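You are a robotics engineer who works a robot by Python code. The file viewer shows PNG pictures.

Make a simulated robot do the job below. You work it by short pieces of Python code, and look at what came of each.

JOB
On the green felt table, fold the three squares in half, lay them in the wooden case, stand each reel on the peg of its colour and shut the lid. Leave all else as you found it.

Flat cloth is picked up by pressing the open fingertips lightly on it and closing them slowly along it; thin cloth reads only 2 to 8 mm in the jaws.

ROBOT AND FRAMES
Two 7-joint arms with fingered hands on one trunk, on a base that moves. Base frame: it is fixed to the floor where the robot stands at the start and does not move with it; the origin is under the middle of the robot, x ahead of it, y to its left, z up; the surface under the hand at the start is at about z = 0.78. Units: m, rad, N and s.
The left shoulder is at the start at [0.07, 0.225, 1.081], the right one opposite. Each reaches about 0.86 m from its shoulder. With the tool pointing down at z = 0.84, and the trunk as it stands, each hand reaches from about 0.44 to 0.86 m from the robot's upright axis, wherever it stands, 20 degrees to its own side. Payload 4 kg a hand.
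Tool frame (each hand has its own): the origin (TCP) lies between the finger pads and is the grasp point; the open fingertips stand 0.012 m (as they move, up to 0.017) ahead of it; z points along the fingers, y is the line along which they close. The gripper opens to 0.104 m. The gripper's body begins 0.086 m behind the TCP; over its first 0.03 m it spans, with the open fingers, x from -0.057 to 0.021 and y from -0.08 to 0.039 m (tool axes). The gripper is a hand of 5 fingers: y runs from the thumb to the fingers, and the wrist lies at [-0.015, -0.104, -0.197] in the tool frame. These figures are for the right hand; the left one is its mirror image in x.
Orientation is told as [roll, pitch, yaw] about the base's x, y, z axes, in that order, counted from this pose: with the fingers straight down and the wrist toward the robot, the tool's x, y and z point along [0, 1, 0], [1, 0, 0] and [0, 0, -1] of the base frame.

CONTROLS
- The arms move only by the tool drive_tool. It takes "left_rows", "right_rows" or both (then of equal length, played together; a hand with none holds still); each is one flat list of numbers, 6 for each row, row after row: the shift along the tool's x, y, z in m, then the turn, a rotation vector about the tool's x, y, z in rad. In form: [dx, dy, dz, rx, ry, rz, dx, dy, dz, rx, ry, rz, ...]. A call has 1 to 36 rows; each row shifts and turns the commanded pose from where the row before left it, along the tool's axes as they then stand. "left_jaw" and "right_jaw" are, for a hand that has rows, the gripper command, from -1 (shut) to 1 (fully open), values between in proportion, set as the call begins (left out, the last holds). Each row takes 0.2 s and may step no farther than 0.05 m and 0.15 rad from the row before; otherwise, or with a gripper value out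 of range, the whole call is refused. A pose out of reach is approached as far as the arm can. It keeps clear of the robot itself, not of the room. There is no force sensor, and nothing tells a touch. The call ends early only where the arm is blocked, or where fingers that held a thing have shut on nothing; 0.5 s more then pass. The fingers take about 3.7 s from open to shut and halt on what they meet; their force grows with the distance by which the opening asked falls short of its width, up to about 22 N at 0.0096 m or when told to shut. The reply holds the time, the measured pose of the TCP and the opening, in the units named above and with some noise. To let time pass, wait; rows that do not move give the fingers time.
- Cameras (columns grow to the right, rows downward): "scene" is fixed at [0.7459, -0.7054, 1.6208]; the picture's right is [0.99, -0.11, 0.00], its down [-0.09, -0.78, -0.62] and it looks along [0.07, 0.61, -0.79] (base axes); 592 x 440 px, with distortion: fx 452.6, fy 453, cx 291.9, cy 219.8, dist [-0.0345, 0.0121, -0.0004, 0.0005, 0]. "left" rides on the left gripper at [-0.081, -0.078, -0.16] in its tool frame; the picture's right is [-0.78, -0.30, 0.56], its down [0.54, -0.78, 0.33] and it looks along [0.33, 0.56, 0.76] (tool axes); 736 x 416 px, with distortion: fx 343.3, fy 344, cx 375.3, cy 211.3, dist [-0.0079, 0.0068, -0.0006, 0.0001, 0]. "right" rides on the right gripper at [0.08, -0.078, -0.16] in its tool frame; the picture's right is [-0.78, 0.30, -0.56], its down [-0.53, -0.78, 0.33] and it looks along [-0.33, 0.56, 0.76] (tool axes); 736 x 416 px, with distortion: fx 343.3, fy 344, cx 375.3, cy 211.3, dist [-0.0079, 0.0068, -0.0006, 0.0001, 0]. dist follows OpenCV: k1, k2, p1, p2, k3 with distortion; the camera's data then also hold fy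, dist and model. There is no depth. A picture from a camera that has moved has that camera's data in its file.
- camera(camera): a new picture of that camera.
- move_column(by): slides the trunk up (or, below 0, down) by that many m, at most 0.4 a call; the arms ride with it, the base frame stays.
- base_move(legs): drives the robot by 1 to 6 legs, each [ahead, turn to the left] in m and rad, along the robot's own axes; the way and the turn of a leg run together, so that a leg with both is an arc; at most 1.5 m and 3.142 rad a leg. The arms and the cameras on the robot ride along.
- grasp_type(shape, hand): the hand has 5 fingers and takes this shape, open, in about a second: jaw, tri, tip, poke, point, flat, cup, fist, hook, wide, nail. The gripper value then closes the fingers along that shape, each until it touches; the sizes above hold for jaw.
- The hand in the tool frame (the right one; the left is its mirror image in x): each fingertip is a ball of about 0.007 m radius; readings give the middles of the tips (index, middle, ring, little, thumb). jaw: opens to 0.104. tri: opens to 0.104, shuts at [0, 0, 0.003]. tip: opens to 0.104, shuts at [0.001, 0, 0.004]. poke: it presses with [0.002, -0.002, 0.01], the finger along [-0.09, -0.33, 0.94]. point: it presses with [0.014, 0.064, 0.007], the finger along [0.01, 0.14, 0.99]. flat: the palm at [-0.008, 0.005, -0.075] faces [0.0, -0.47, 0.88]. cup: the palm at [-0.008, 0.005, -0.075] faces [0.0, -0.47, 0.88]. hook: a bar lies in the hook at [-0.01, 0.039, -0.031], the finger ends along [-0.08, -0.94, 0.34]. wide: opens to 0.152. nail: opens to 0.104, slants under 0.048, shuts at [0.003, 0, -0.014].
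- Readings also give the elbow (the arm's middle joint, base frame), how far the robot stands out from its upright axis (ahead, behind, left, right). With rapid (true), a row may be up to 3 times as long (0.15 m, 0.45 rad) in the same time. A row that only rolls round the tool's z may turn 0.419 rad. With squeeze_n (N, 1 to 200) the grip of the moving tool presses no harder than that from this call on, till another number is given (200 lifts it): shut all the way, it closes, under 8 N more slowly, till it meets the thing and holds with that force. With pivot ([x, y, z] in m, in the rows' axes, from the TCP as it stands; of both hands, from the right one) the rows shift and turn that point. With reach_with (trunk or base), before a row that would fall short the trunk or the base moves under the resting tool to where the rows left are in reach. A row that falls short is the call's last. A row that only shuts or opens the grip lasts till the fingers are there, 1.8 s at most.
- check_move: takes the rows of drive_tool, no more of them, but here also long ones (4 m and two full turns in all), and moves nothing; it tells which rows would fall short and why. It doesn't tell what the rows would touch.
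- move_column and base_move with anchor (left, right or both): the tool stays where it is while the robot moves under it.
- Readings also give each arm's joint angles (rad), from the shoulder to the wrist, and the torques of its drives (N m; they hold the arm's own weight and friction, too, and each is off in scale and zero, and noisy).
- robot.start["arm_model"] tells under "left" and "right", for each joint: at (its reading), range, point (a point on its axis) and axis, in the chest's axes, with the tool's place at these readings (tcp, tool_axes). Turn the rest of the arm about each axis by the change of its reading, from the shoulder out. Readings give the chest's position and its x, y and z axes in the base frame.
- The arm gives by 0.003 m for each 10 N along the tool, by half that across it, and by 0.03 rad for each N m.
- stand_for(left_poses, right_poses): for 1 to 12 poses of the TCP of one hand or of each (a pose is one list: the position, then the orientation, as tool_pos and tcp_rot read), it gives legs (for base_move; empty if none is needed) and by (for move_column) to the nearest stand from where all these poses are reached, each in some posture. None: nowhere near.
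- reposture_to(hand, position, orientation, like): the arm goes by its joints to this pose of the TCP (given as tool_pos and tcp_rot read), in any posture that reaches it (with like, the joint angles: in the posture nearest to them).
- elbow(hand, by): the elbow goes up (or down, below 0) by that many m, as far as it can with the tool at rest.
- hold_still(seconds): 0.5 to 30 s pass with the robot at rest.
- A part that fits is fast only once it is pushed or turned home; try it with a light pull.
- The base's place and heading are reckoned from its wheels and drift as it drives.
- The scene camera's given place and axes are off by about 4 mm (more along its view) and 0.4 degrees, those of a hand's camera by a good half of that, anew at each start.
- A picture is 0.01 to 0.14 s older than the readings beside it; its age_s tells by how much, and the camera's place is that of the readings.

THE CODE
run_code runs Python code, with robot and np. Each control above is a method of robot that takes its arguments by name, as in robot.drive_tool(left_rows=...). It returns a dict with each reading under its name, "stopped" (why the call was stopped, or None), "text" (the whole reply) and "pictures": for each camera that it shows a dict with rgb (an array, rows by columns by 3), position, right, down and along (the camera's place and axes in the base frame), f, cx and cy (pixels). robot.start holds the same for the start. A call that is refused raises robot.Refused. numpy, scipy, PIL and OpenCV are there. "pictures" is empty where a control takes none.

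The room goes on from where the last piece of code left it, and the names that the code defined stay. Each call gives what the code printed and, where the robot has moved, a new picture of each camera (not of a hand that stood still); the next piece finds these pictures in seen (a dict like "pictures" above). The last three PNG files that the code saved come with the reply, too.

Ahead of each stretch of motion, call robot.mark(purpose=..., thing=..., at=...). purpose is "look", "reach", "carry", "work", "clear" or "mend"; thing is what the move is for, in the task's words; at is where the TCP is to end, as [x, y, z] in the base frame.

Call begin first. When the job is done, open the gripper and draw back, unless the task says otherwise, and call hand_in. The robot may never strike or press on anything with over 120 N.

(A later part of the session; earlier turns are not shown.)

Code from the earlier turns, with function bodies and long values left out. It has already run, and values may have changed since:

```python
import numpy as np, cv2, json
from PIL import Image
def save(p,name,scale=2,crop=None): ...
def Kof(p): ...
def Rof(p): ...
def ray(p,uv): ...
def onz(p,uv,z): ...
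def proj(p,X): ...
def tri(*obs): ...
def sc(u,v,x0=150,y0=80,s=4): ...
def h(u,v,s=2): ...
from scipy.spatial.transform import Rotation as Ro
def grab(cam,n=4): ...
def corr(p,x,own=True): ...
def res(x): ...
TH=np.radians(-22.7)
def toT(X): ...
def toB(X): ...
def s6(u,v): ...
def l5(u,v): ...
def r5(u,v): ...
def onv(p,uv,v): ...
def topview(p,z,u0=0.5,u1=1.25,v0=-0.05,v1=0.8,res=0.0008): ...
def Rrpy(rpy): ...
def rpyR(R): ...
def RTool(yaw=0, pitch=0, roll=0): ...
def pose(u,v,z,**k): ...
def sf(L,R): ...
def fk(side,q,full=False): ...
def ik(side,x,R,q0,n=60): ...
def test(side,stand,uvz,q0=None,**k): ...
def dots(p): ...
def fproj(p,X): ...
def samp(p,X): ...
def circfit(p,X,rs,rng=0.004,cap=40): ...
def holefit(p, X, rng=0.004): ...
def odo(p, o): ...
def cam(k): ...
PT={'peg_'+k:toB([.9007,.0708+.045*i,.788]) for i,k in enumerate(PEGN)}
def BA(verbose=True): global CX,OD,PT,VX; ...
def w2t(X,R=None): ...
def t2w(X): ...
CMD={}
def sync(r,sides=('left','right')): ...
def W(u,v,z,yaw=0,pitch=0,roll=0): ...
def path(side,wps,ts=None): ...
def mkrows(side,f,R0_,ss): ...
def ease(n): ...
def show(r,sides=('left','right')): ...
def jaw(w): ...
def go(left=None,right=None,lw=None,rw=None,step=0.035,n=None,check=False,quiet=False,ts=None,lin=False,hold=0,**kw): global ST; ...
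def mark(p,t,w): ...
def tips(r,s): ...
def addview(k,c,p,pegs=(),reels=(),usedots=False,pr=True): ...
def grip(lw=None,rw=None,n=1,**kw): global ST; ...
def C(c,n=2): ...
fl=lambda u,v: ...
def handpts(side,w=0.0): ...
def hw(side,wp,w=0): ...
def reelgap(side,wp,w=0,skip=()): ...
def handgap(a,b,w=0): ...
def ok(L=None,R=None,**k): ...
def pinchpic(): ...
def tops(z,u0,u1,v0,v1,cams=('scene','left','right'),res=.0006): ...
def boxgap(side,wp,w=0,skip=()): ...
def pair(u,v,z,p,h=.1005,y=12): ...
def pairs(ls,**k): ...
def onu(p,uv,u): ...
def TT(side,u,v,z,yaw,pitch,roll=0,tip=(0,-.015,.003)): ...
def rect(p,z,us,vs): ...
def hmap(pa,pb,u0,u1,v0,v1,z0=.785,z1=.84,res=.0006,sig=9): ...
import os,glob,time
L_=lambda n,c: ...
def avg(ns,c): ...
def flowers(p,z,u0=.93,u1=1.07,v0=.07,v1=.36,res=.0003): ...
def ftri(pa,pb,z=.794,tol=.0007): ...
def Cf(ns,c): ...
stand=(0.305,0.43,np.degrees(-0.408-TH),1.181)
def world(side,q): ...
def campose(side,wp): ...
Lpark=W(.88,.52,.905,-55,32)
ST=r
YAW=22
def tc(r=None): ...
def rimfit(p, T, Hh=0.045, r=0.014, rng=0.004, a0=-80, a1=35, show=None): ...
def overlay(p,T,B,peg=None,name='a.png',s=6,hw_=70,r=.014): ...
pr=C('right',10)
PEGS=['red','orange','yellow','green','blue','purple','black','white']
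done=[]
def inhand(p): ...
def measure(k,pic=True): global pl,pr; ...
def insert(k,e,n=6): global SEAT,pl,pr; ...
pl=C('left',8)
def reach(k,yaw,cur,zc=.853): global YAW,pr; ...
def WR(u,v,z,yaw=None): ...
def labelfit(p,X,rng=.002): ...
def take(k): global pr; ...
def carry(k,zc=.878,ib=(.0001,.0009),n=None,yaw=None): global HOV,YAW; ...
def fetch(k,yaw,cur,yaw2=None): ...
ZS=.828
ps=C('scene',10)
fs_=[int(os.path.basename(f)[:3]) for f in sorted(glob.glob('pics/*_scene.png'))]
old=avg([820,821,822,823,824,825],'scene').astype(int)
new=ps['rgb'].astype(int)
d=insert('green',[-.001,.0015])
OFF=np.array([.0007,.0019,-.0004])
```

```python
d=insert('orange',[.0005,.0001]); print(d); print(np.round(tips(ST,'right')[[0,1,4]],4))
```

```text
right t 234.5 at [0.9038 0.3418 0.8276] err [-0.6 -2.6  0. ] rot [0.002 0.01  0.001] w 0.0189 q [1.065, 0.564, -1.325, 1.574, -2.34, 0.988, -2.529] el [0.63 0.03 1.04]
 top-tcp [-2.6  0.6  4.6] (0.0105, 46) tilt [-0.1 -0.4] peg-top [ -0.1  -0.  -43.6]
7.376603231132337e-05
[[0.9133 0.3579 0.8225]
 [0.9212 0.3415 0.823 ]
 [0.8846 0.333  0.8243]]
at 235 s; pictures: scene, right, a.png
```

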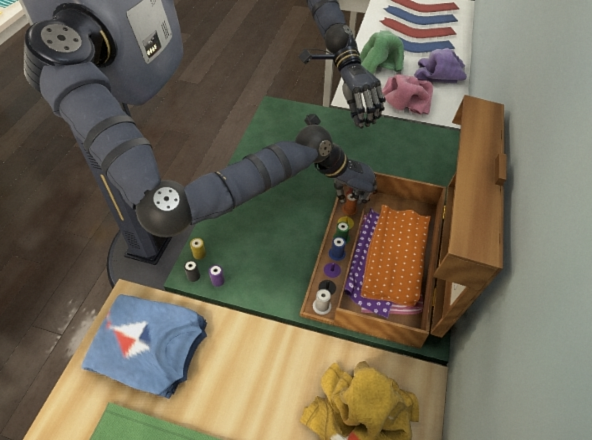

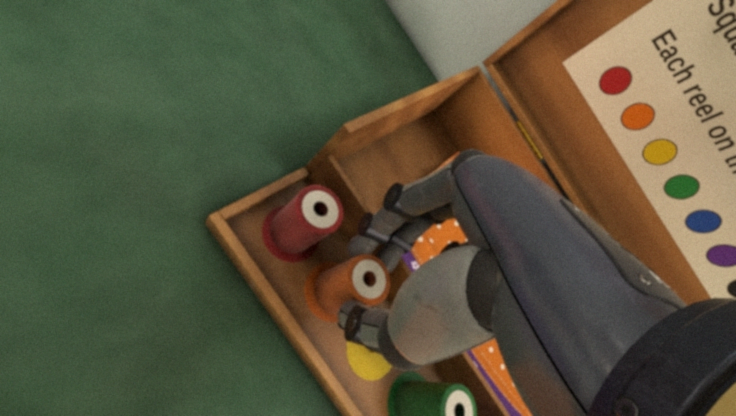

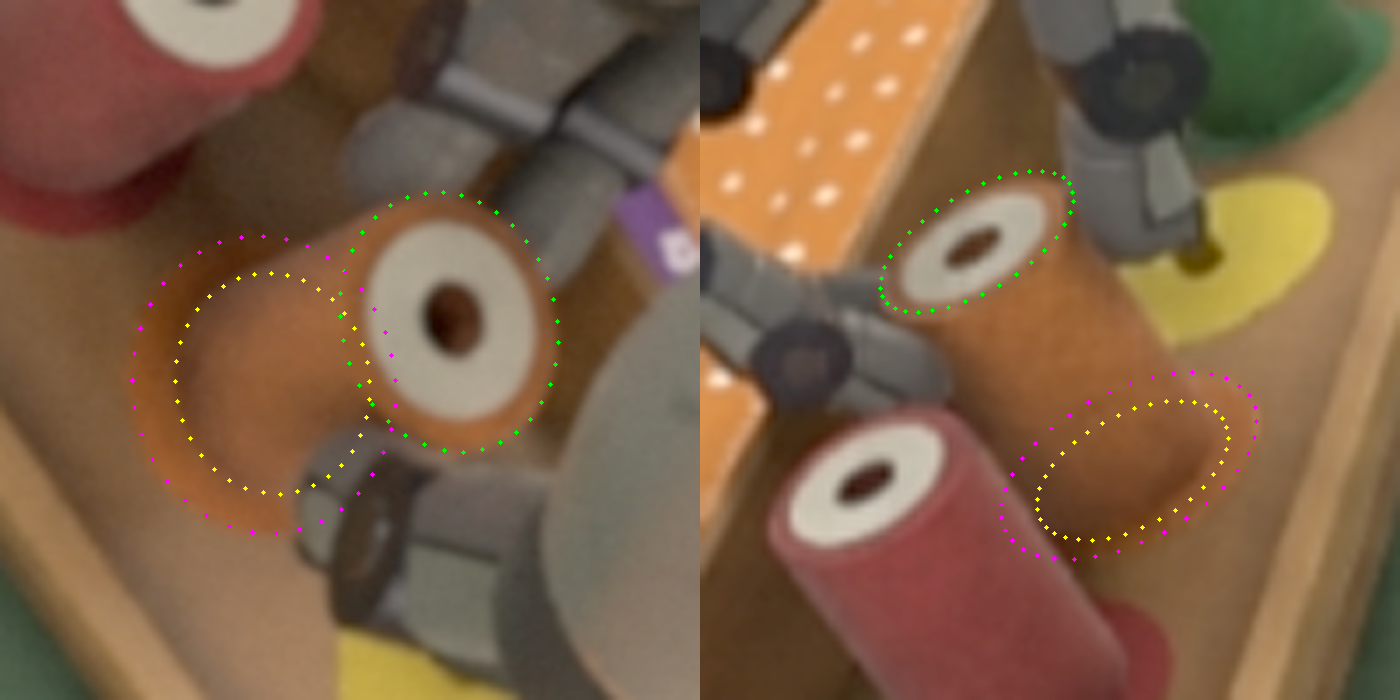

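```python
def release(cur):
    a=toT(t2w(CMD['right'][0]))-OFF; peg=toT(PT['peg_'+cur]); yv=np.array([np.cos(np.radians(YAW)),np.sin(np.radians(YAW)),0])
    s=np.clip(-(tc()-peg)@yv-.001,-.004,0); w=WR(a[0]+s*yv[0],a[1]+s*yv[1],a[2]+.002)
    mark('clear',cur+' reel',w); go(None,[w],rw=.031,n=2,lin=True); done.append(cur)
def reach(k,yaw,cur,zc=.853):
    global YAW,pr
    release(cur); y0=YAW; YAW=yaw
    c=toT(PT['reel_'+k])+[-.0003,.0002,0]; yv=np.array([np.cos(np.radians(yaw)),np.sin(np.radians(yaw)),0]); t_=c-.0006*yv+[.0003,.0009,0]
    a=toT(t2w(CMD['right'][0]))-OFF; d=t_-a
    ws=[WR(a[0]-.001,a[1],.848,y0),WR(a[0]+.25*d[0],a[1]+.25*d[1],zc+.008,y0+.25*(yaw-y0)),WR(a[0]+.85*d[0],a[1]+.85*d[1],zc+.002,y0+.85*(yaw-y0)),WR(t_[0],t_[1],.838,yaw),WR(t_[0],t_[1],.819,yaw)]
    o=ok(None,ws); assert o[0],o
    mark('reach',k+' reel',ws[-1]); go(None,ws,rw=.039,step=.028)
    pr=C('right',4); T,s=labelfit(pr,PT['reel_'+k],.003)
    print(' reel-nominal',np.round((toT(T)-c)*1000,1)[:2],s,'tip radii',np.round(np.linalg.norm((tips(ST,'right')[[0,1,4]]-toT(T))[:,:2],axis=1),4))
    return T,s
def take(k):
    global pr
    grip(None,0,n=1,squeeze_n=6); w=ST['right_gripper_width']; pr=C('right',6); T,B,B0,s,s2=inhand(pr)
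    print(' top-tcp',np.round((toT(T)-tc())*1000,1),s,'tilt',np.round((toT(B0)-toT(T))*1000,1)[:2],round(s2,1))
    assert .017<w<.028 and np.linalg.norm((toT(T)-tc())[:2])<.004
    ib=(toT(B0)-tc())[:2]; it=(toT(T)-tc())[:2]
    return ib if np.linalg.norm(ib-it)<.002 else it
OFF=np.array([.0005,.0017,-.0004])
e,et=fetch('purple',20,'orange')
```

```text
right t 235.4 at [0.9001 0.3414 0.8297] err [-1.6 -1.7  0.1] rot [0.001 0.009 0.001] w 0.0299 q [1.065, 0.572, -1.325, 1.595, -2.344, 0.995, -2.52] el [0.63 0.03 1.05]
right t 239.1 at [0.6687 0.0719 0.8193] err [-0.4 -3.4  0.7] rot [-0.002  0.011  0.005] w 0.0389 q [0.735, 1.649, -1.407, 2.224, -2.433, 0.449, -2.45] el [ 0.37 -0.14  1.19]
 reel-nominal [-0.2  0.1] (0.0105, 78) tip radii [0.028  0.0286 0.0275]
right t 240.6 at [0.669  0.072  0.8196] err [-0.1 -3.3  1. ] rot [-0.004  0.011  0.005] w 0.0193 q [0.735, 1.649, -1.405, 2.225, -2.433, 0.45, -2.45] el [ 0.37 -0.14  1.19]
 top-tcp [-2.   0.   4.6] (0.011, 74) tilt [ 0.3 -0.6] 4.4
right t 243.3 at [0.9014 0.1626 0.8584] err [ 0.3 -2.4  0.3] rot [ 0.     0.007 -0.002] w 0.0189 q [1.03, 0.946, -1.199, 1.646, -2.101, 0.909, -2.77] el [ 0.55 -0.06  1.08]
   disc yellow [-0.4  0. ] 6.9
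 top-tcp [-2.5  0.2  4.6] (0.0105, 50) tilt [0.1 0. ] 5.1 -> peg-bottom [-0.2 -0.1] peg-top [-0.2 -0.1]
at 243 s; pictures: scene, right, a.png
```

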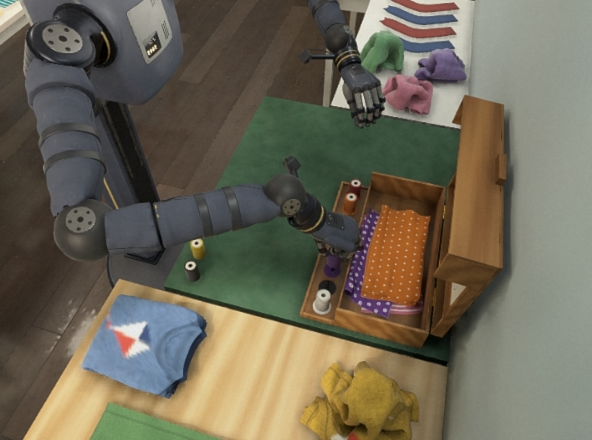

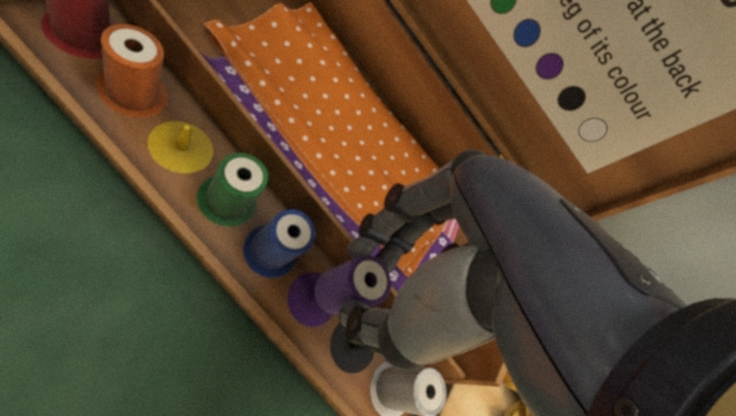

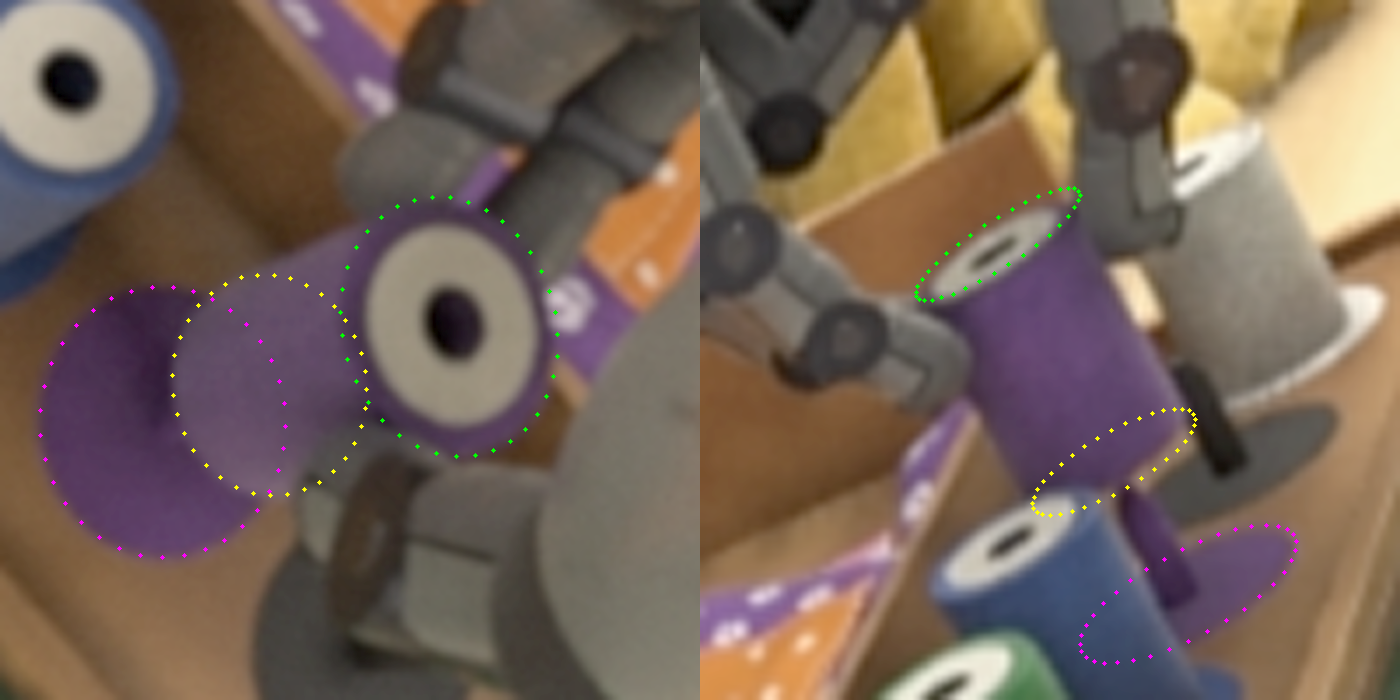

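```python
d=insert('purple',[0,0]); print(d); Image.open('a.png').save('b.png')
assert d<.0014 and abs(tc()[2]-ZS)<.0012
X=toT(PT['reel_yellow']); print([np.round(test('right',stand,[X[0],X[1],.82],ST['right_joint angles'],yaw=yw,pitch=0)[0],2) for yw in(28,32)])
OFF=np.array([.0006,.002,-.0004])
e,et=fetch('yellow',31,'purple',yaw2=26)
```

```text
right t 244.8 at [0.9011 0.1632 0.8276] err [-0.  -1.8  0. ] rot [ 0.     0.007 -0.002] w 0.0189 q [0.983, 0.927, -1.216, 1.607, -2.142, 0.846, -2.766] el [ 0.55 -0.06  1.07]
 top-tcp [-2.3  0.1  4.6] (0.0105, 49) tilt [-5.2  2.2] peg-top [  0.3  -0.7 -43.6]
0.0007631350574621704
[array([ 0.79,  1.7 , -1.62,  2.43, -2.79,  0.46, -2.26]), array([ 0.7 ,  1.71, -1.52,  2.41, -2.69,  0.41, -2.39])]
right t 245.7 at [0.8981 0.1615 0.8294] err [-0.2 -2.5 -0.2] rot [ 0.     0.005 -0.004] w 0.0278 q [0.981, 0.937, -1.215, 1.621, -2.142, 0.848, -2.761] el [ 0.55 -0.06  1.07]
right t 248.9 at [0.603  0.1249 0.8195] err [-0.5 -3.6  0.9] rot [0.001 0.007 0.002] w 0.0361 q [0.644, 1.707, -1.468, 2.414, -2.71, 0.414, -2.36] el [ 0.36 -0.13  1.2 ]
 reel-nominal [-0.6  0.1] (0.0105, 44) tip radii [0.0267 0.0286 0.027 ]
right t 250.4 at [0.603  0.1248 0.8199] err [-0.6 -3.7  1.3] rot [0.001 0.009 0.002] w 0.0189 q [0.644, 1.707, -1.466, 2.414, -2.707, 0.415, -2.361] el [ 0.36 -0.13  1.2 ]
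 top-tcp [-2.2 -0.6  4.6] (0.0105, 45) tilt [ 0.6 -0.8] 6.3
right t 253.8 at [0.9021 0.2985 0.8582] err [-0.6 -2.6  0.1] rot [-0.003  0.007  0.002] w 0.0182 q [1.047, 0.67, -1.22, 1.651, -2.271, 1.037, -2.63] el [0.61 0.   1.05]

 top-tcp [-2.  -0.4  4.6] ('hole', 93) tilt [ 0.5 -0.8] 6.0 -> peg-bottom [-0.3  0.3] peg-top [ 0.3 -0.5]
at 254 s; pictures: scene, right, b.png, a.png
```

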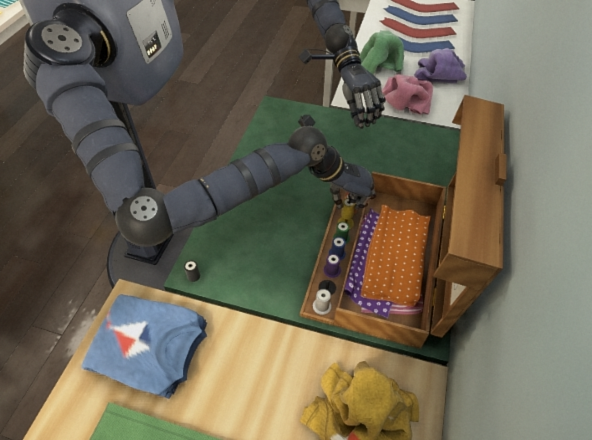

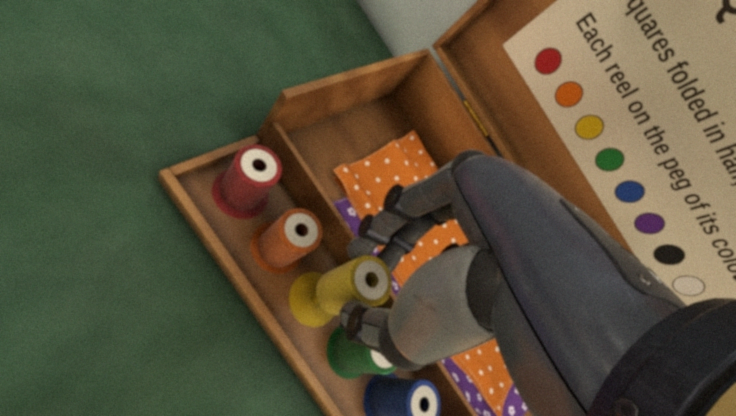

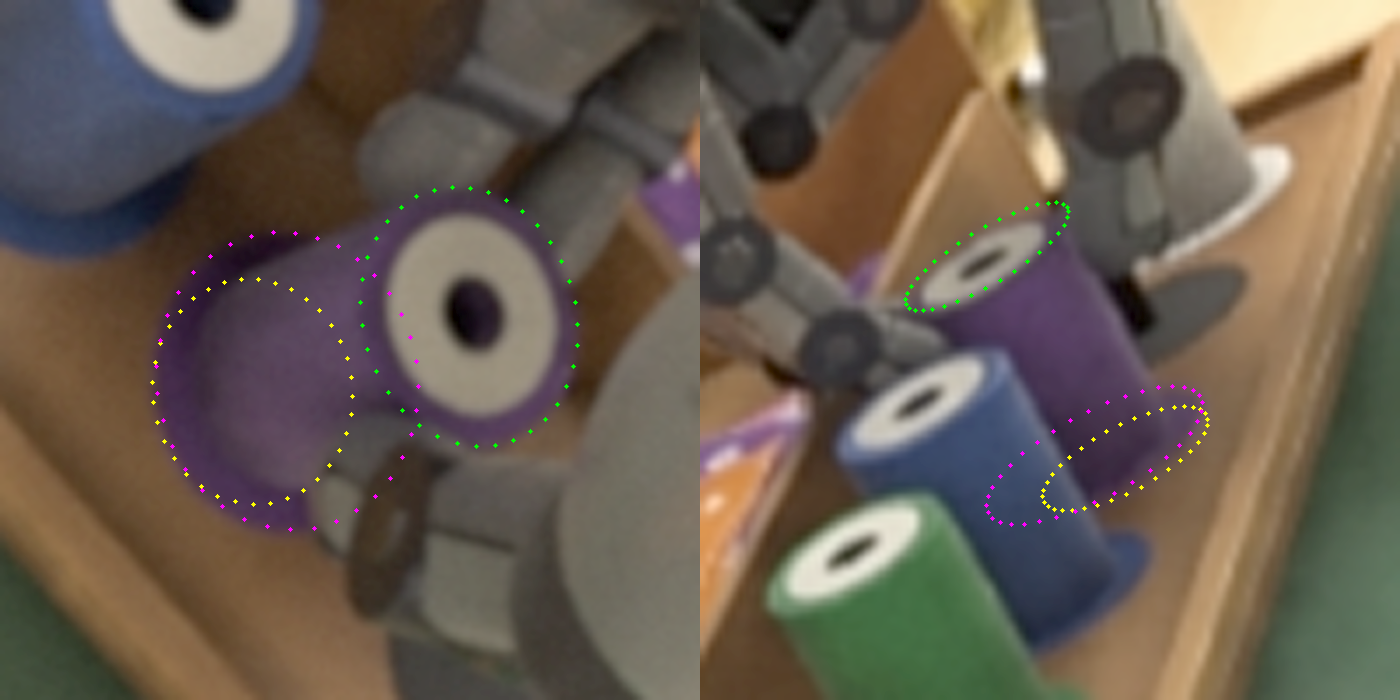

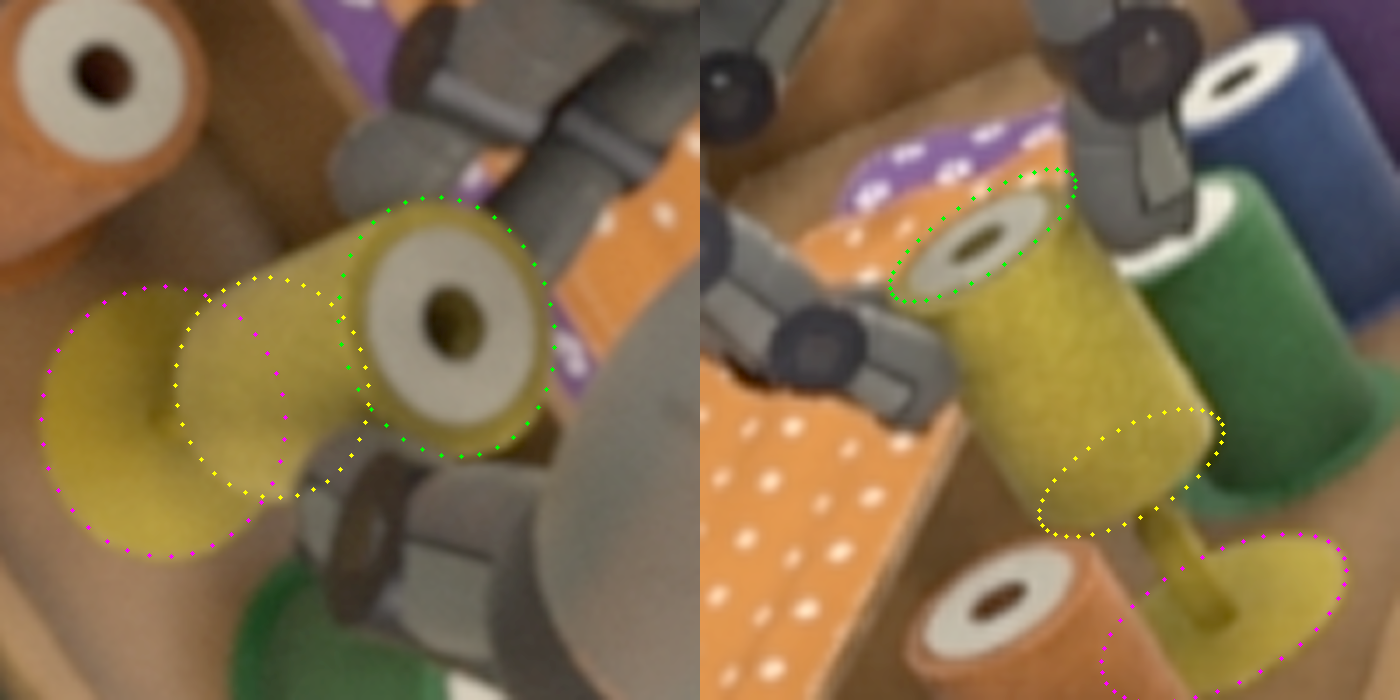

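```python
d=insert('yellow',[0,0]); print(d); Image.open('a.png').save('b.png')
assert d<.0014 and abs(tc()[2]-ZS)<.0012
OFF=np.array([.0003,.0022,-.0005])
e,et=fetch('black',23,'yellow',yaw2=16)
```

```text
right t 255.3 at [0.9021 0.2984 0.828 ] err [-0.6 -2.6  0.4] rot [-0.003  0.005  0.002] w 0.0182 q [1.005, 0.656, -1.241, 1.611, -2.311, 0.977, -2.63] el [0.61 0.01 1.04]
 top-tcp [-1.8 -0.5  4.6] (0.0105, 38) tilt [ 3.3 -1.1] peg-top [  0.4  -0.5 -44. ]
0.0006357166101168808
right t 256.2 at [0.8995 0.2976 0.83  ] err [-0.7 -2.2  0.4] rot [-0.003  0.005  0.002] w 0.0274 q [1.004, 0.665, -1.239, 1.627, -2.313, 0.981, -2.625] el [0.6  0.   1.04]
right t 259.8 at [0.6139 0.0676 0.8197] err [-0.  -4.5  1.2] rot [-0.    0.01 -0.  ] w 0.0384 q [0.689, 1.789, -1.504, 2.316, -2.639, 0.319, -2.339] el [ 0.34 -0.13  1.22]
 reel-nominal [-0.2 -0. ] (0.011, 102) tip radii [0.0273 0.0289 0.0282]
right t 261.3 at [0.6138 0.0677 0.8198] err [-0.1 -4.4  1.3] rot [-0.     0.012 -0.   ] w 0.0219 q [0.688, 1.789, -1.503, 2.316, -2.635, 0.321, -2.34] el [ 0.34 -0.13  1.22]
 top-tcp [-0.6  1.7  4.6] (0.011, 93) tilt [-0.1 -0.5] 3.6
right t 264.3 at [0.8992 0.1168 0.8586] err [-0.2 -2.1  0.6] rot [-0.006  0.011  0.003] w 0.0219 q [0.892, 0.988, -1.004, 1.628, -2.107, 0.955, -2.843] el [ 0.53 -0.07  1.06]

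 top-tcp [-0.7  1.8  4.6] (0.011, 58) tilt [-0.2 -0.6] 4.7 -> peg-bottom [ 0.  -0.2] peg-top [-0.2 -0.8]
at 264 s; pictures: scene, right, b.png, a.png
```

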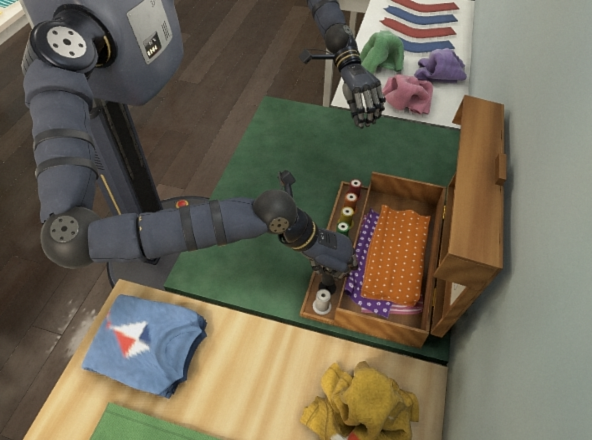

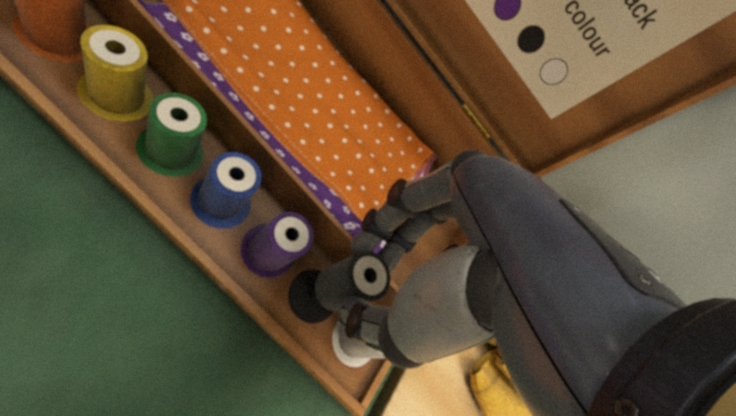

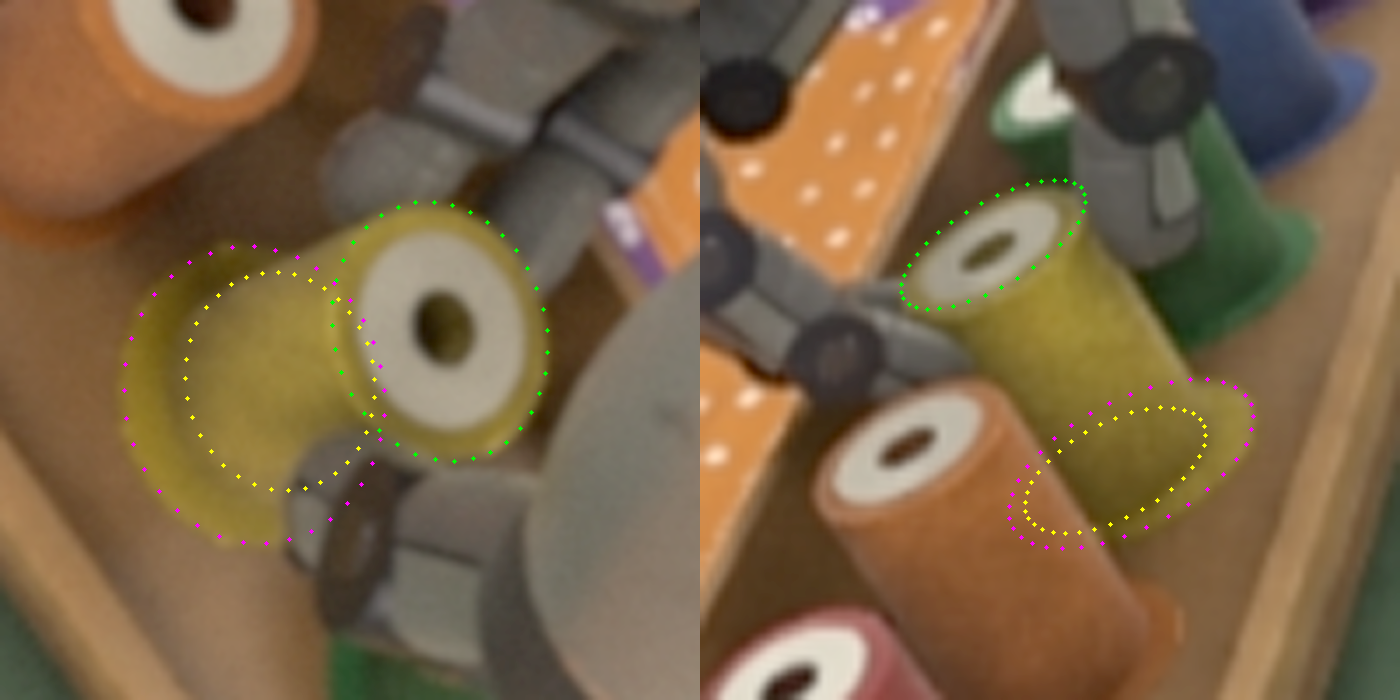

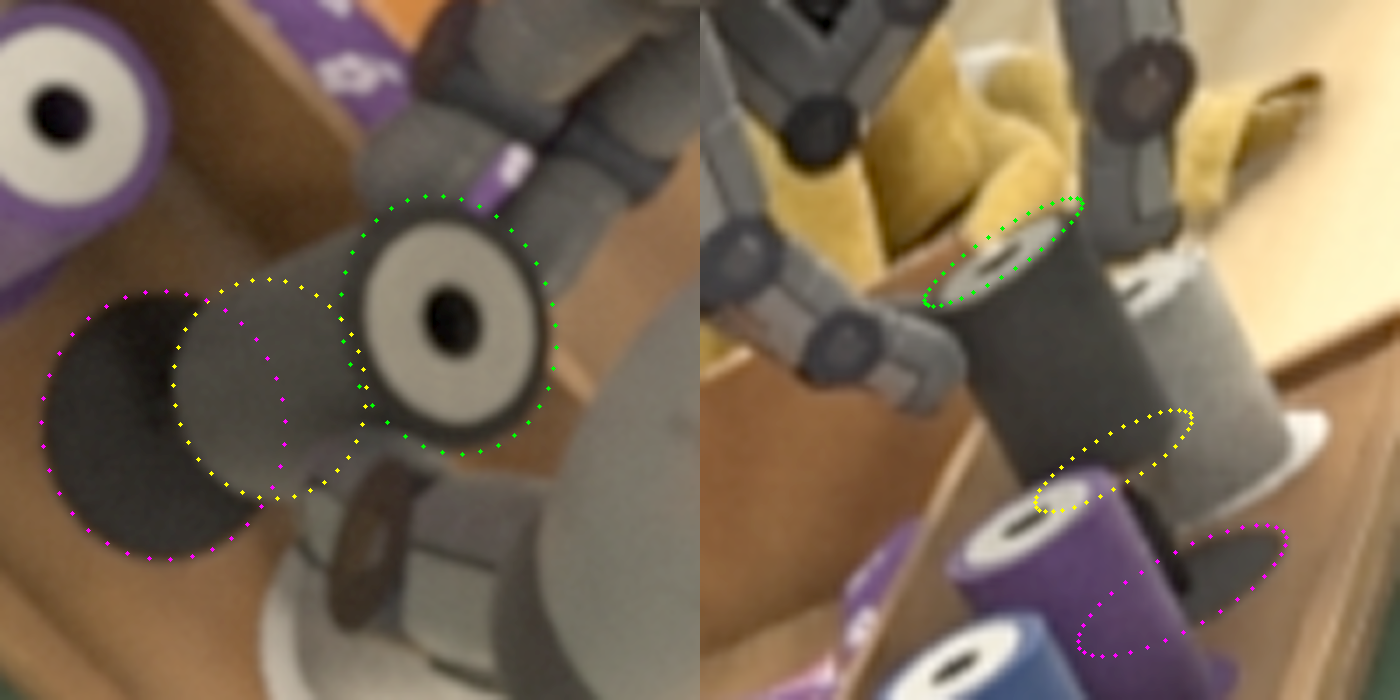

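```python
d=insert('black',[-.0001,-.0003]); print(d)
ps=C('scene',12); pl=C('left',10)
save(ps,'b.png',4,(400,80,530,360)); save(pl,'c.png',3.5,(160,0,480,220))
```

```text
right t 266.0 at [0.8994 0.1156 0.8289] err [ 0.1 -3.   1.4] rot [-0.006  0.01   0.003] w 0.0219 q [0.85, 0.969, -1.023, 1.588, -2.136, 0.89, -2.848] el [ 0.53 -0.07  1.06]
 top-tcp [-0.6  1.8  4.6] (0.0105, 59) tilt [-6.3  3.6] peg-top [ -0.2   0.3 -44.9]
0.00036791659184211403
at 266 s; pictures: scene, right, a.png, b.png, c.png
```

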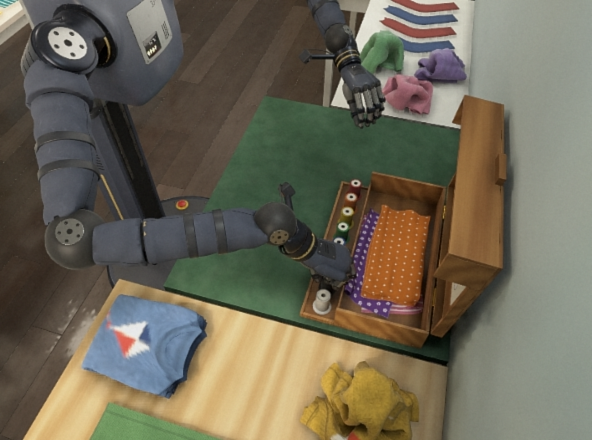

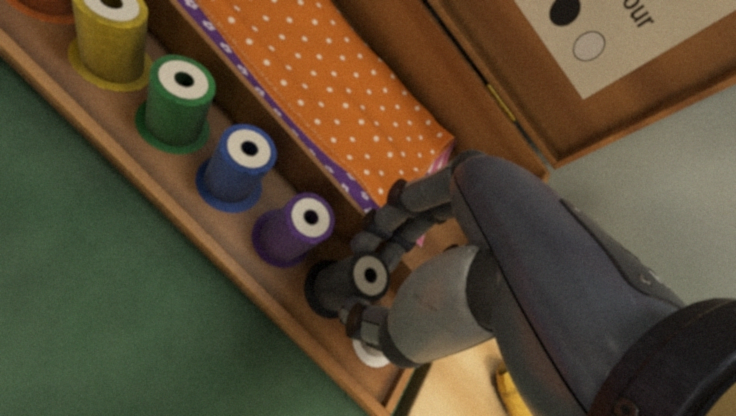

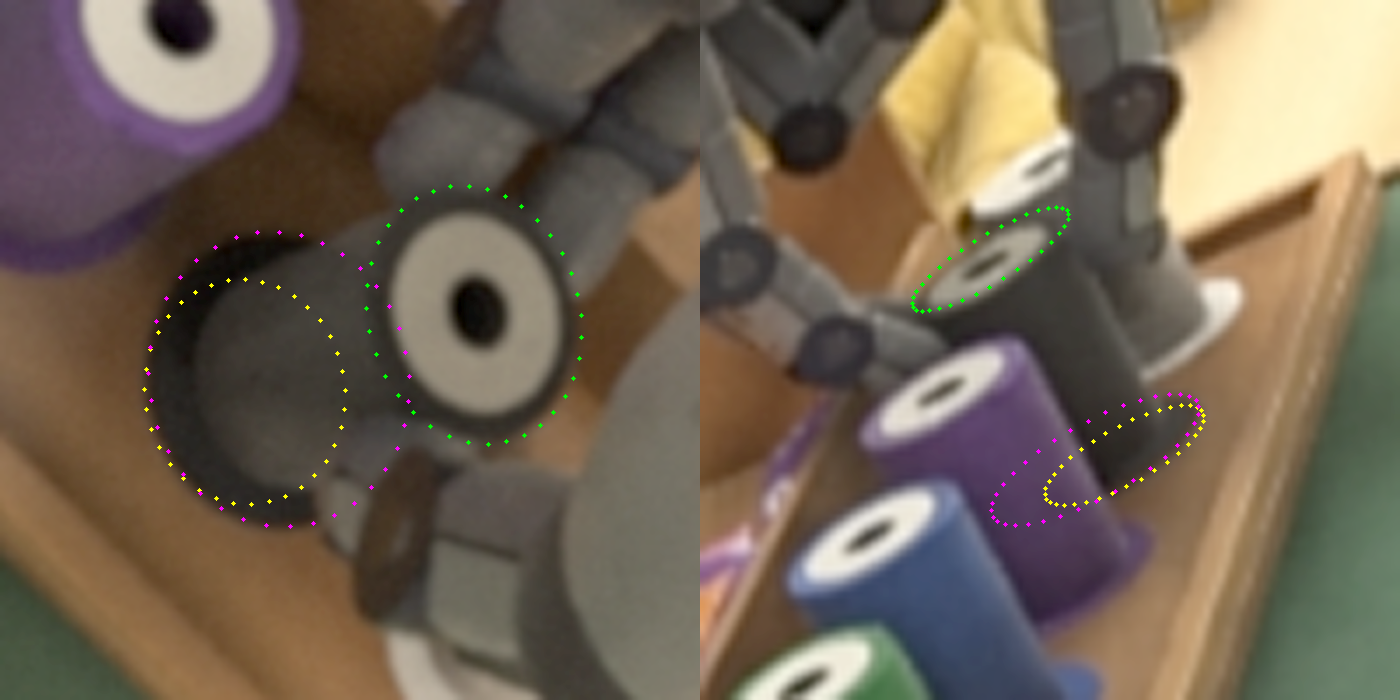

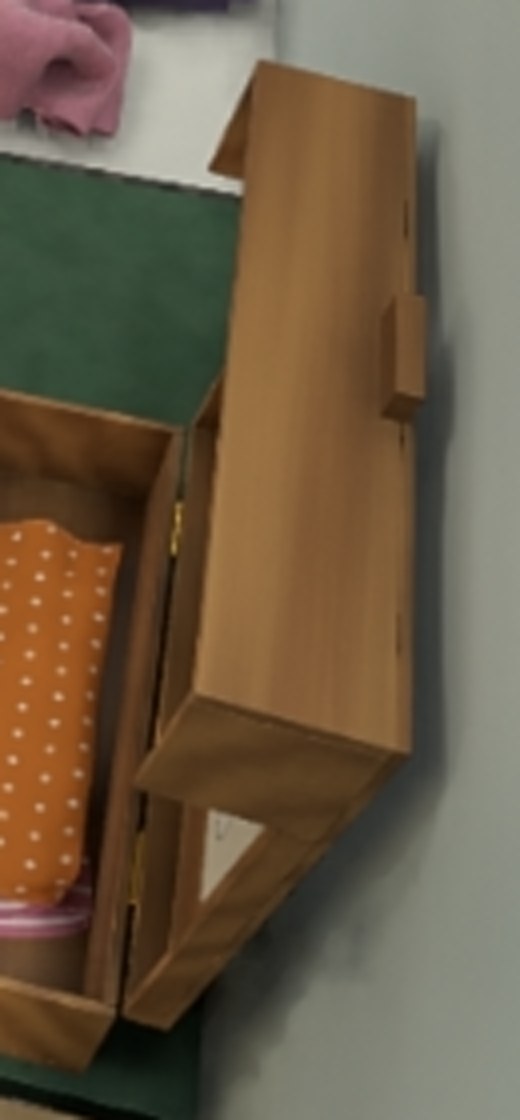

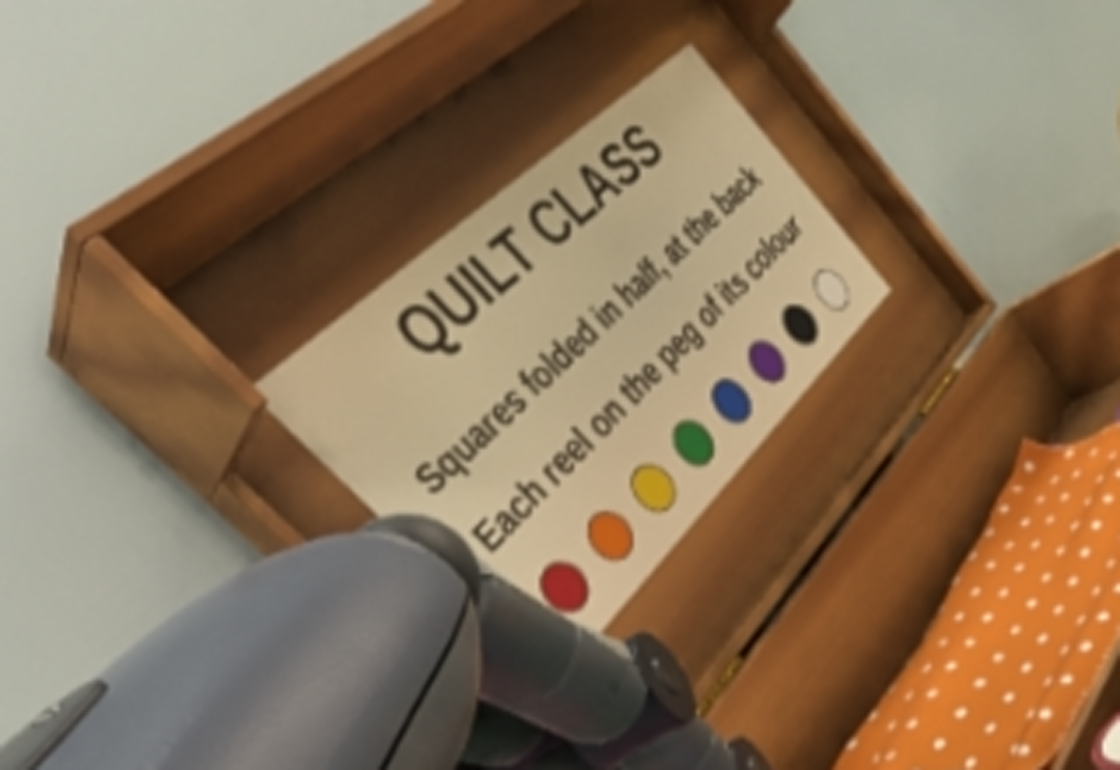

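```python
from scipy.optimize import least_squares
pr=C('right',8)
S4=lambda x,y:sc(x,y,400,80,4); L35=lambda x,y:sc(x,y,160,0,3.5)
for nm,o in(('free-left',((ps,S4(260,61)),(pl,L35(67,228)))),('top-left',((ps,S4(415,97)),(pl,L35(50,357)))),('skirt-left',((ps,S4(209,168)),(pl,L35(255,408)))),('rail-right-hinge',((ps,S4(124,1015)),(pl,L35(996,305)),(pr,(557,166)))),('skirt-right',((ps,S4(137,786)),(pl,L35(795,2))))):
    X,e=tri(*o); print(nm,np.round(toT(X),4),e)
save(ps,'a.png',12,(480,140,520,200))
save(pr,'b.png',4,(420,40,660,230))
```

```text
free-left [1.0777 0.4172 1.0986] [array([ 0., -0.]), array([0., 0.])]
top-left [1.1511 0.4175 1.0918] [array([-0.2,  0.7]), array([-1.3, -0.4])]
skirt-left [1.0716 0.417  1.033 ] [array([ 0.1, -0.1]), array([0.3, 0.1])]
rail-right-hinge [1.1071 0.0389 0.8545] [array([ 0.3, -0.2]), array([-0.6, -0.4]), array([-1.6,  1.7])]
skirt-right [1.0801 0.058  1.0218] [array([ 6.8, -3.9]), array([ 7.4, -1.5])]
at 266 s; pictures: a.png, b.png
```

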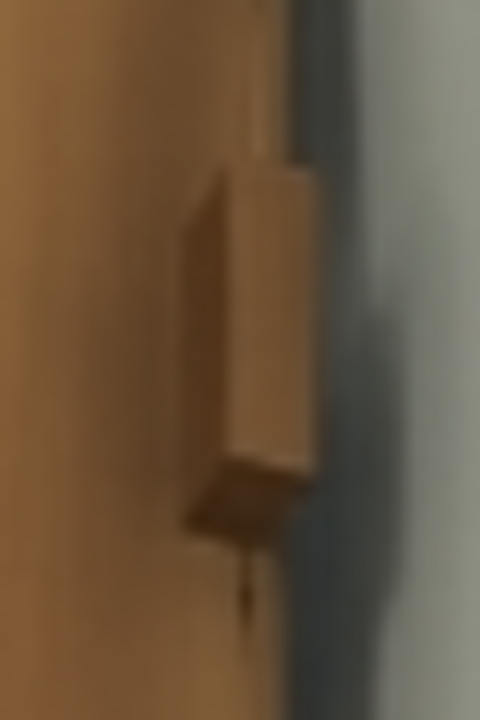

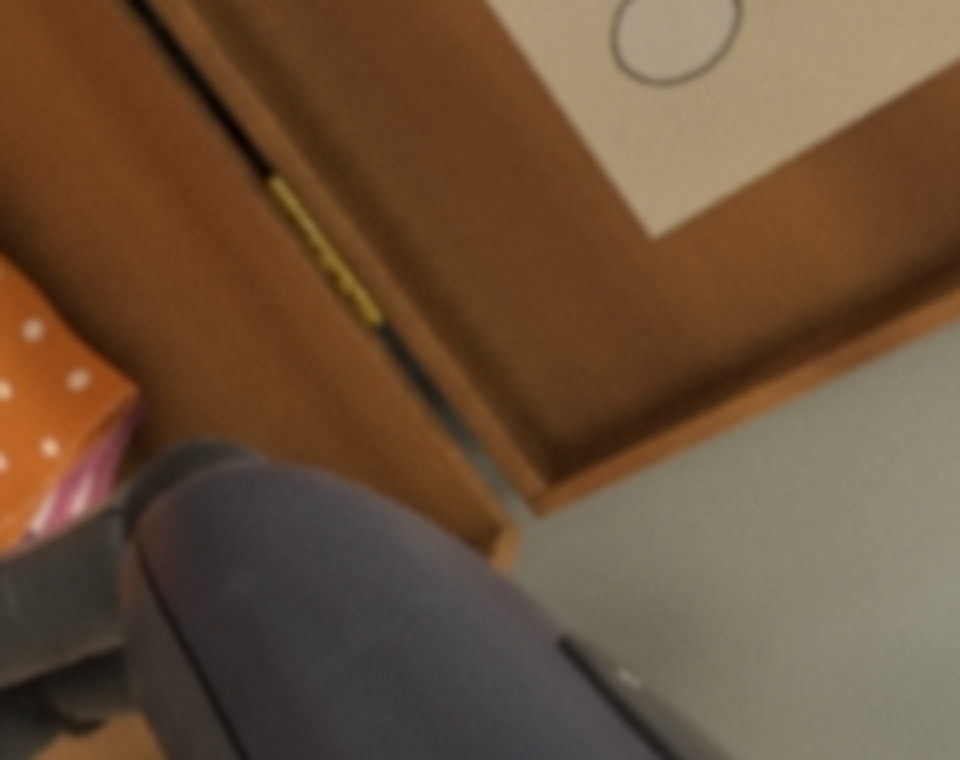

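```python
R4=lambda x,y:sc(x,y,420,40,4); S12=lambda x,y:sc(x,y,480,140,12)
Hs=[]
for nm,o in(('hR-right',((ps,S4(135,903)),(pl,L35(955,372)),(pr,R4(378,322)))),('hR-left',((ps,S4(140,850)),(pl,L35(922,415)),(pr,R4(272,178)))),('hL-right',((ps,S4(176,553)),(pl,L35(738,660)))),('hL-left',((ps,S4(180,503)),(pl,L35(700,712))))):
    X,e=tri(*o); Hs.append(toT(X)); print(nm,np.round(toT(X),4),e)
print('free-right',np.round(toT(onz(ps,S4(198,692),1.0986)),4),'top-right',np.round(toT(onz(ps,S4(411,752),1.0918)),4))
for nm,uv,z in(('base near-right',(183,527),1.0935),('base near-left',(183,232),1.0935),('base far-right',(268,548),1.0925)):
    print(nm,np.round(toT(onz(ps,S12(*uv),z)),4))
b0=toT(onz(ps,S12(183,527),1.0935))
print('top near-right',np.round(toT(onv(ps,S12(230,456),b0[1])),4),'top far-right',np.round(toT(onv(ps,S12(316,474),b0[1])),4))
zt=toT(onv(ps,S12(230,456),b0[1]))[2]
print('top near-left',np.round(toT(onz(ps,S12(228,163),zt)),4),'top far-left',np.round(toT(onz(ps,S12(318,176),zt-.001)),4))
```

```text
hR-right [1.1069 0.0985 0.8502] [array([-0.1,  0.4]), array([-0.2, -0.5]), array([-1.1, -0.5])]
hR-left [1.1092 0.1346 0.8481] [array([ 1.3, -1.6]), array([0.6, 0. ]), array([0. , 3.8])]
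hL-right [1.1086 0.3194 0.8512] [array([-0.3,  0.2]), array([-0.5,  0. ])]
hL-left [1.1066 0.3529 0.8531] [array([-0.8,  0.7]), array([-1.6,  0.1])]
free-right [1.0736 0.0403 1.0986] top-right [1.1485 0.0403 1.0918]
base near-right [1.1363 0.2005 1.0935]
base near-left [1.1359 0.2589 1.0935]
base far-right [1.1477 0.2009 1.0925]
top near-right [1.1375 0.2005 1.1075] top far-right [1.1486 0.2005 1.1074]
top near-left [1.1372 0.2583 1.1075] top far-left [1.1496 0.2603 1.1065]
at 266 s; pictures: none, as the robot has not moved
```

```python
HU,HZ=1.1085,.8515
def lid2t(a,b,th):
    t=np.radians(th); return HU-a*np.cos(t)+b*np.sin(t),HZ+a*np.sin(t)+b*np.cos(t)
def ikw(side,wp,q0,st=None):
    su,sv,hd,cz=st or stand; Rb=Ro.from_euler('z',TH+np.radians(hd)).as_matrix(); c=toB([su,sv,cz])
    q,e,er=ik(side,Rb.T@(t2w(wp[0])-c),Rb.T@wp[1],q0); return q,e,er
for side,yaws in(('left',(-20,-35)),('right',(0,15,30))):
  for yaw in yaws:
    q=np.array(ST[side+'_joint angles']); print(side,yaw)
    for th,p in((95,50),(80,45),(60,42),(40,45),(20,50),(0,55)):
        u,z=lid2t(.25,-.0015,th); w=TT(side,u,.232,z,yaw,p,tip=(0,-.02,.003)); q,e,er=ikw(side,w,q); print('   ',th,p,np.round(q,2),round(e,3),round(er,2))
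```

```text
left -20
    95 50 [ 1.51 -0.38 -0.48  0.07 -0.8  -0.21  1.25] 0.115 0.13
    80 45 [ 1.11 -0.38 -2.55  0.05 -2.84 -1.99  0.21] 0.441 2.54
    60 42 [ 1.27 -0.11 -1.22  1.23 -0.   -0.99  1.13] 0.0 0.0
    40 45 [ 1.1  -0.05 -1.31  1.49 -0.23 -1.13  1.26] 0.0 0.0
    20 50 [ 0.83 -0.04 -1.33  1.53 -0.61 -1.08  1.34] 0.0 0.0
    0 55 [ 0.61 -0.06 -1.33  1.35 -1.04 -0.94  1.59] 0.0 0.0
left -35
    95 50 [ 1.59 -0.38 -2.4   0.12  1.04  0.11  1.36] 0.029 0.04
    80 45 [ 1.52 -0.12 -1.47  0.79  0.47 -0.35  1.  ] 0.0 0.0
    60 42 [ 1.37  0.02 -1.34  1.25  0.26 -0.68  1.06] 0.0 0.0
    40 45 [ 1.13  0.07 -1.3   1.52 -0.07 -0.81  1.16] 0.0 0.0
    20 50 [ 0.83  0.08 -1.28  1.58 -0.48 -0.75  1.26] 0.0 0.0
    0 55 [ 0.57  0.04 -1.2   1.41 -1.05 -0.55  1.57] 0.0 0.0
right 0
    95 50 [ 1.65  0.54 -1.76  1.22 -2.84  0.66 -1.46] 0.03 0.24
    80 45 [ 1.67  0.69 -1.72  1.53 -2.84  0.82 -1.6 ] 0.015 0.1
    60 42 [ 1.61  0.84 -1.69  1.87 -2.84  1.01 -1.59] 0.022 0.12
    40 45 [ 1.66  0.91 -1.96  2.14 -2.84  1.2  -1.31] 0.076 0.38
    20 50 [ 1.97  0.39 -2.55  2.19 -2.84  1.57 -0.48] 0.032 0.4
    0 55 [ 1.75  0.13 -2.55  2.05 -2.84  1.8  -0.19] 0.096 0.47
right 15
    95 50 [ 1.32  0.57 -1.14  1.13 -2.67  0.32 -2.37] 0.0 0.0
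    80 45 [ 1.34  0.74 -1.21  1.47 -2.68  0.52 -2.24] 0.0 0.0
    60 42 [ 1.13  0.88 -1.06  1.81 -2.75  0.7  -2.2 ] 0.0 0.0
    40 45 [ 0.46  0.69 -0.42  2.05 -2.84  0.77 -2.57] 0.005 0.03
    20 50 [ 0.05  0.4  -0.14  2.09 -2.84  0.53 -2.98] 0.002 0.02
    0 55 [-0.11  0.37 -0.18  1.9  -2.84  0.11 -2.98] 0.005 0.11
right 30
    95 50 [ 1.22  0.41 -0.61  0.86 -1.57  0.54 -2.98] 0.036 0.93
    80 45 [ 1.8   0.75 -1.97  1.31 -1.85 -0.04 -2.64] 0.0 0.0
    60 42 [ 1.48  0.98 -1.51  1.69 -2.36  0.26 -2.39] 0.0 0.0
    40 45 [ 0.77  1.03 -0.85  1.94 -2.57  0.35 -2.5 ] 0.0 0.0
    20 50 [ 0.23  0.88 -0.47  1.98 -2.67  0.2  -2.71] 0.0 0.0
    0 55 [ 0.07  0.77 -0.48  1.8  -2.7  -0.12 -2.88] 0.0 0.0
at 266 s; pictures: none, as the robot has not moved
```

```python
TIP=np.array([0,-.018,.003]); VH=.226
def LP(th,a=.25,b=-.0095,yaw=None,p=None):
    p=np.interp(th,[0,20,45,70,95],[54,49,44,43,45]) if p is None else p
    yaw=np.interp(th,[0,30,60,80,95],[32,30,26,20,16]) if yaw is None else yaw
    u,z=lid2t(a,b,th); return TT('right',u,VH,z,yaw,p,tip=TIP)
a=toT(t2w(CMD['right'][0]))
UP=[W(a[0]-.003,a[1],.852,16,0),W(.90,.135,.92,16,6),W(.965,.185,1.06,16,26),W(1.045,.22,1.15,16,40),LP(95.2,a=.262)]
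print(ok(None,UP)); print([boxgap('right',w,.02) for w in UP])
arc=[LP(t) for t in(95.2,85,75,65,55,45,35,25,15,7,0)]
print(ok(None,UP+arc,n=34))
q=np.array(ST['right_joint angles'])
for w in UP+arc:
    q,e,er=ikw('right',w,q); X,rad=hw('right',w,.02); print(np.round(toT(t2w(w[0])),3),np.round(q,2),round(e,3),round(er,2),'umax',round((X[:,0]+rad).max(),3),'zmin',round((X[:,2]-rad).min(),3),handgap(Lpark,w,.02))
```

```text
(True, 'every row is in reach')
[('front', 0.022), ('wallR', 0.087), ('lidfront', 0.069), ('lidfront', 0.046), ('lidfront', 0.004)]
(True, 'every row is in reach')
[0.896 0.119 0.852] [ 1.31  1.05 -1.62  1.64 -2.02  0.71 -2.65] 0.0 0.0 umax 0.953 zmin 0.84 0.307
[0.9   0.135 0.92 ] [ 1.48  1.11 -1.68  1.77 -2.05  0.72 -2.55] 0.0 0.0 umax 0.953 zmin 0.907 0.317
[0.965 0.185 1.06 ] [ 1.63  1.04 -1.61  1.79 -2.25  0.65 -2.32] 0.0 0.0 umax 1.005 zmin 1.041 0.322
[1.045 0.22  1.15 ] [ 1.67  0.85 -1.55  1.55 -2.41  0.53 -2.21] 0.0 0.0 umax 1.076 zmin 1.128 0.325
[1.133 0.229 1.128] [ 1.57  0.62 -1.52  1.13 -2.46  0.29 -2.26] 0.0 0.0 umax 1.161 zmin 1.105 0.308
[1.132 0.229 1.116] [ 1.52  0.62 -1.46  1.14 -2.5   0.3  -2.28] 0.0 0.0 umax 1.16 zmin 1.093 0.301
[1.088 0.229 1.114] [ 1.47  0.75 -1.4   1.37 -2.51  0.37 -2.29] 0.0 0.0 umax 1.117 zmin 1.092 0.299
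[1.045 0.23  1.105] [ 1.41  0.86 -1.35  1.55 -2.5   0.4  -2.31] 0.0 0.0 umax 1.076 zmin 1.083 0.3
[1.004 0.231 1.089] [ 1.3   0.95 -1.26  1.7  -2.5   0.4  -2.35] 0.0 0.0 umax 1.037 zmin 1.066 0.303
[0.967 0.231 1.065] [ 1.09  1.01 -1.09  1.83 -2.53  0.4  -2.39] 0.0 0.0 umax 1.0 zmin 1.043 0.286
[0.935 0.231 1.036] [ 0.83  1.03 -0.88  1.93 -2.57  0.4  -2.46] 0.0 0.0 umax 0.968 zmin 1.014 0.266
[0.907 0.231 1.002] [ 0.53  1.   -0.65  1.98 -2.61  0.33 -2.56] 0.0 0.0 umax 0.94 zmin 0.979 0.25
[0.886 0.231 0.964] [ 0.31  0.95 -0.53  1.98 -2.64  0.23 -2.66] 0.0 0.0 umax 0.919 zmin 0.941 0.241
[0.873 0.231 0.923] [ 0.17  0.9  -0.48  1.94 -2.66  0.09 -2.75] 0.0 0.0 umax 0.905 zmin 0.899 0.239
[0.867 0.231 0.889] [ 0.12  0.86 -0.5   1.85 -2.66 -0.05 -2.82] 0.0 0.0 umax 0.898 zmin 0.865 0.242
[0.866 0.23  0.858] [ 0.12  0.83 -0.56  1.76 -2.66 -0.18 -2.86] 0.0 0.0 umax 0.897 zmin 0.834 0.246
at 266 s; pictures: scene
```

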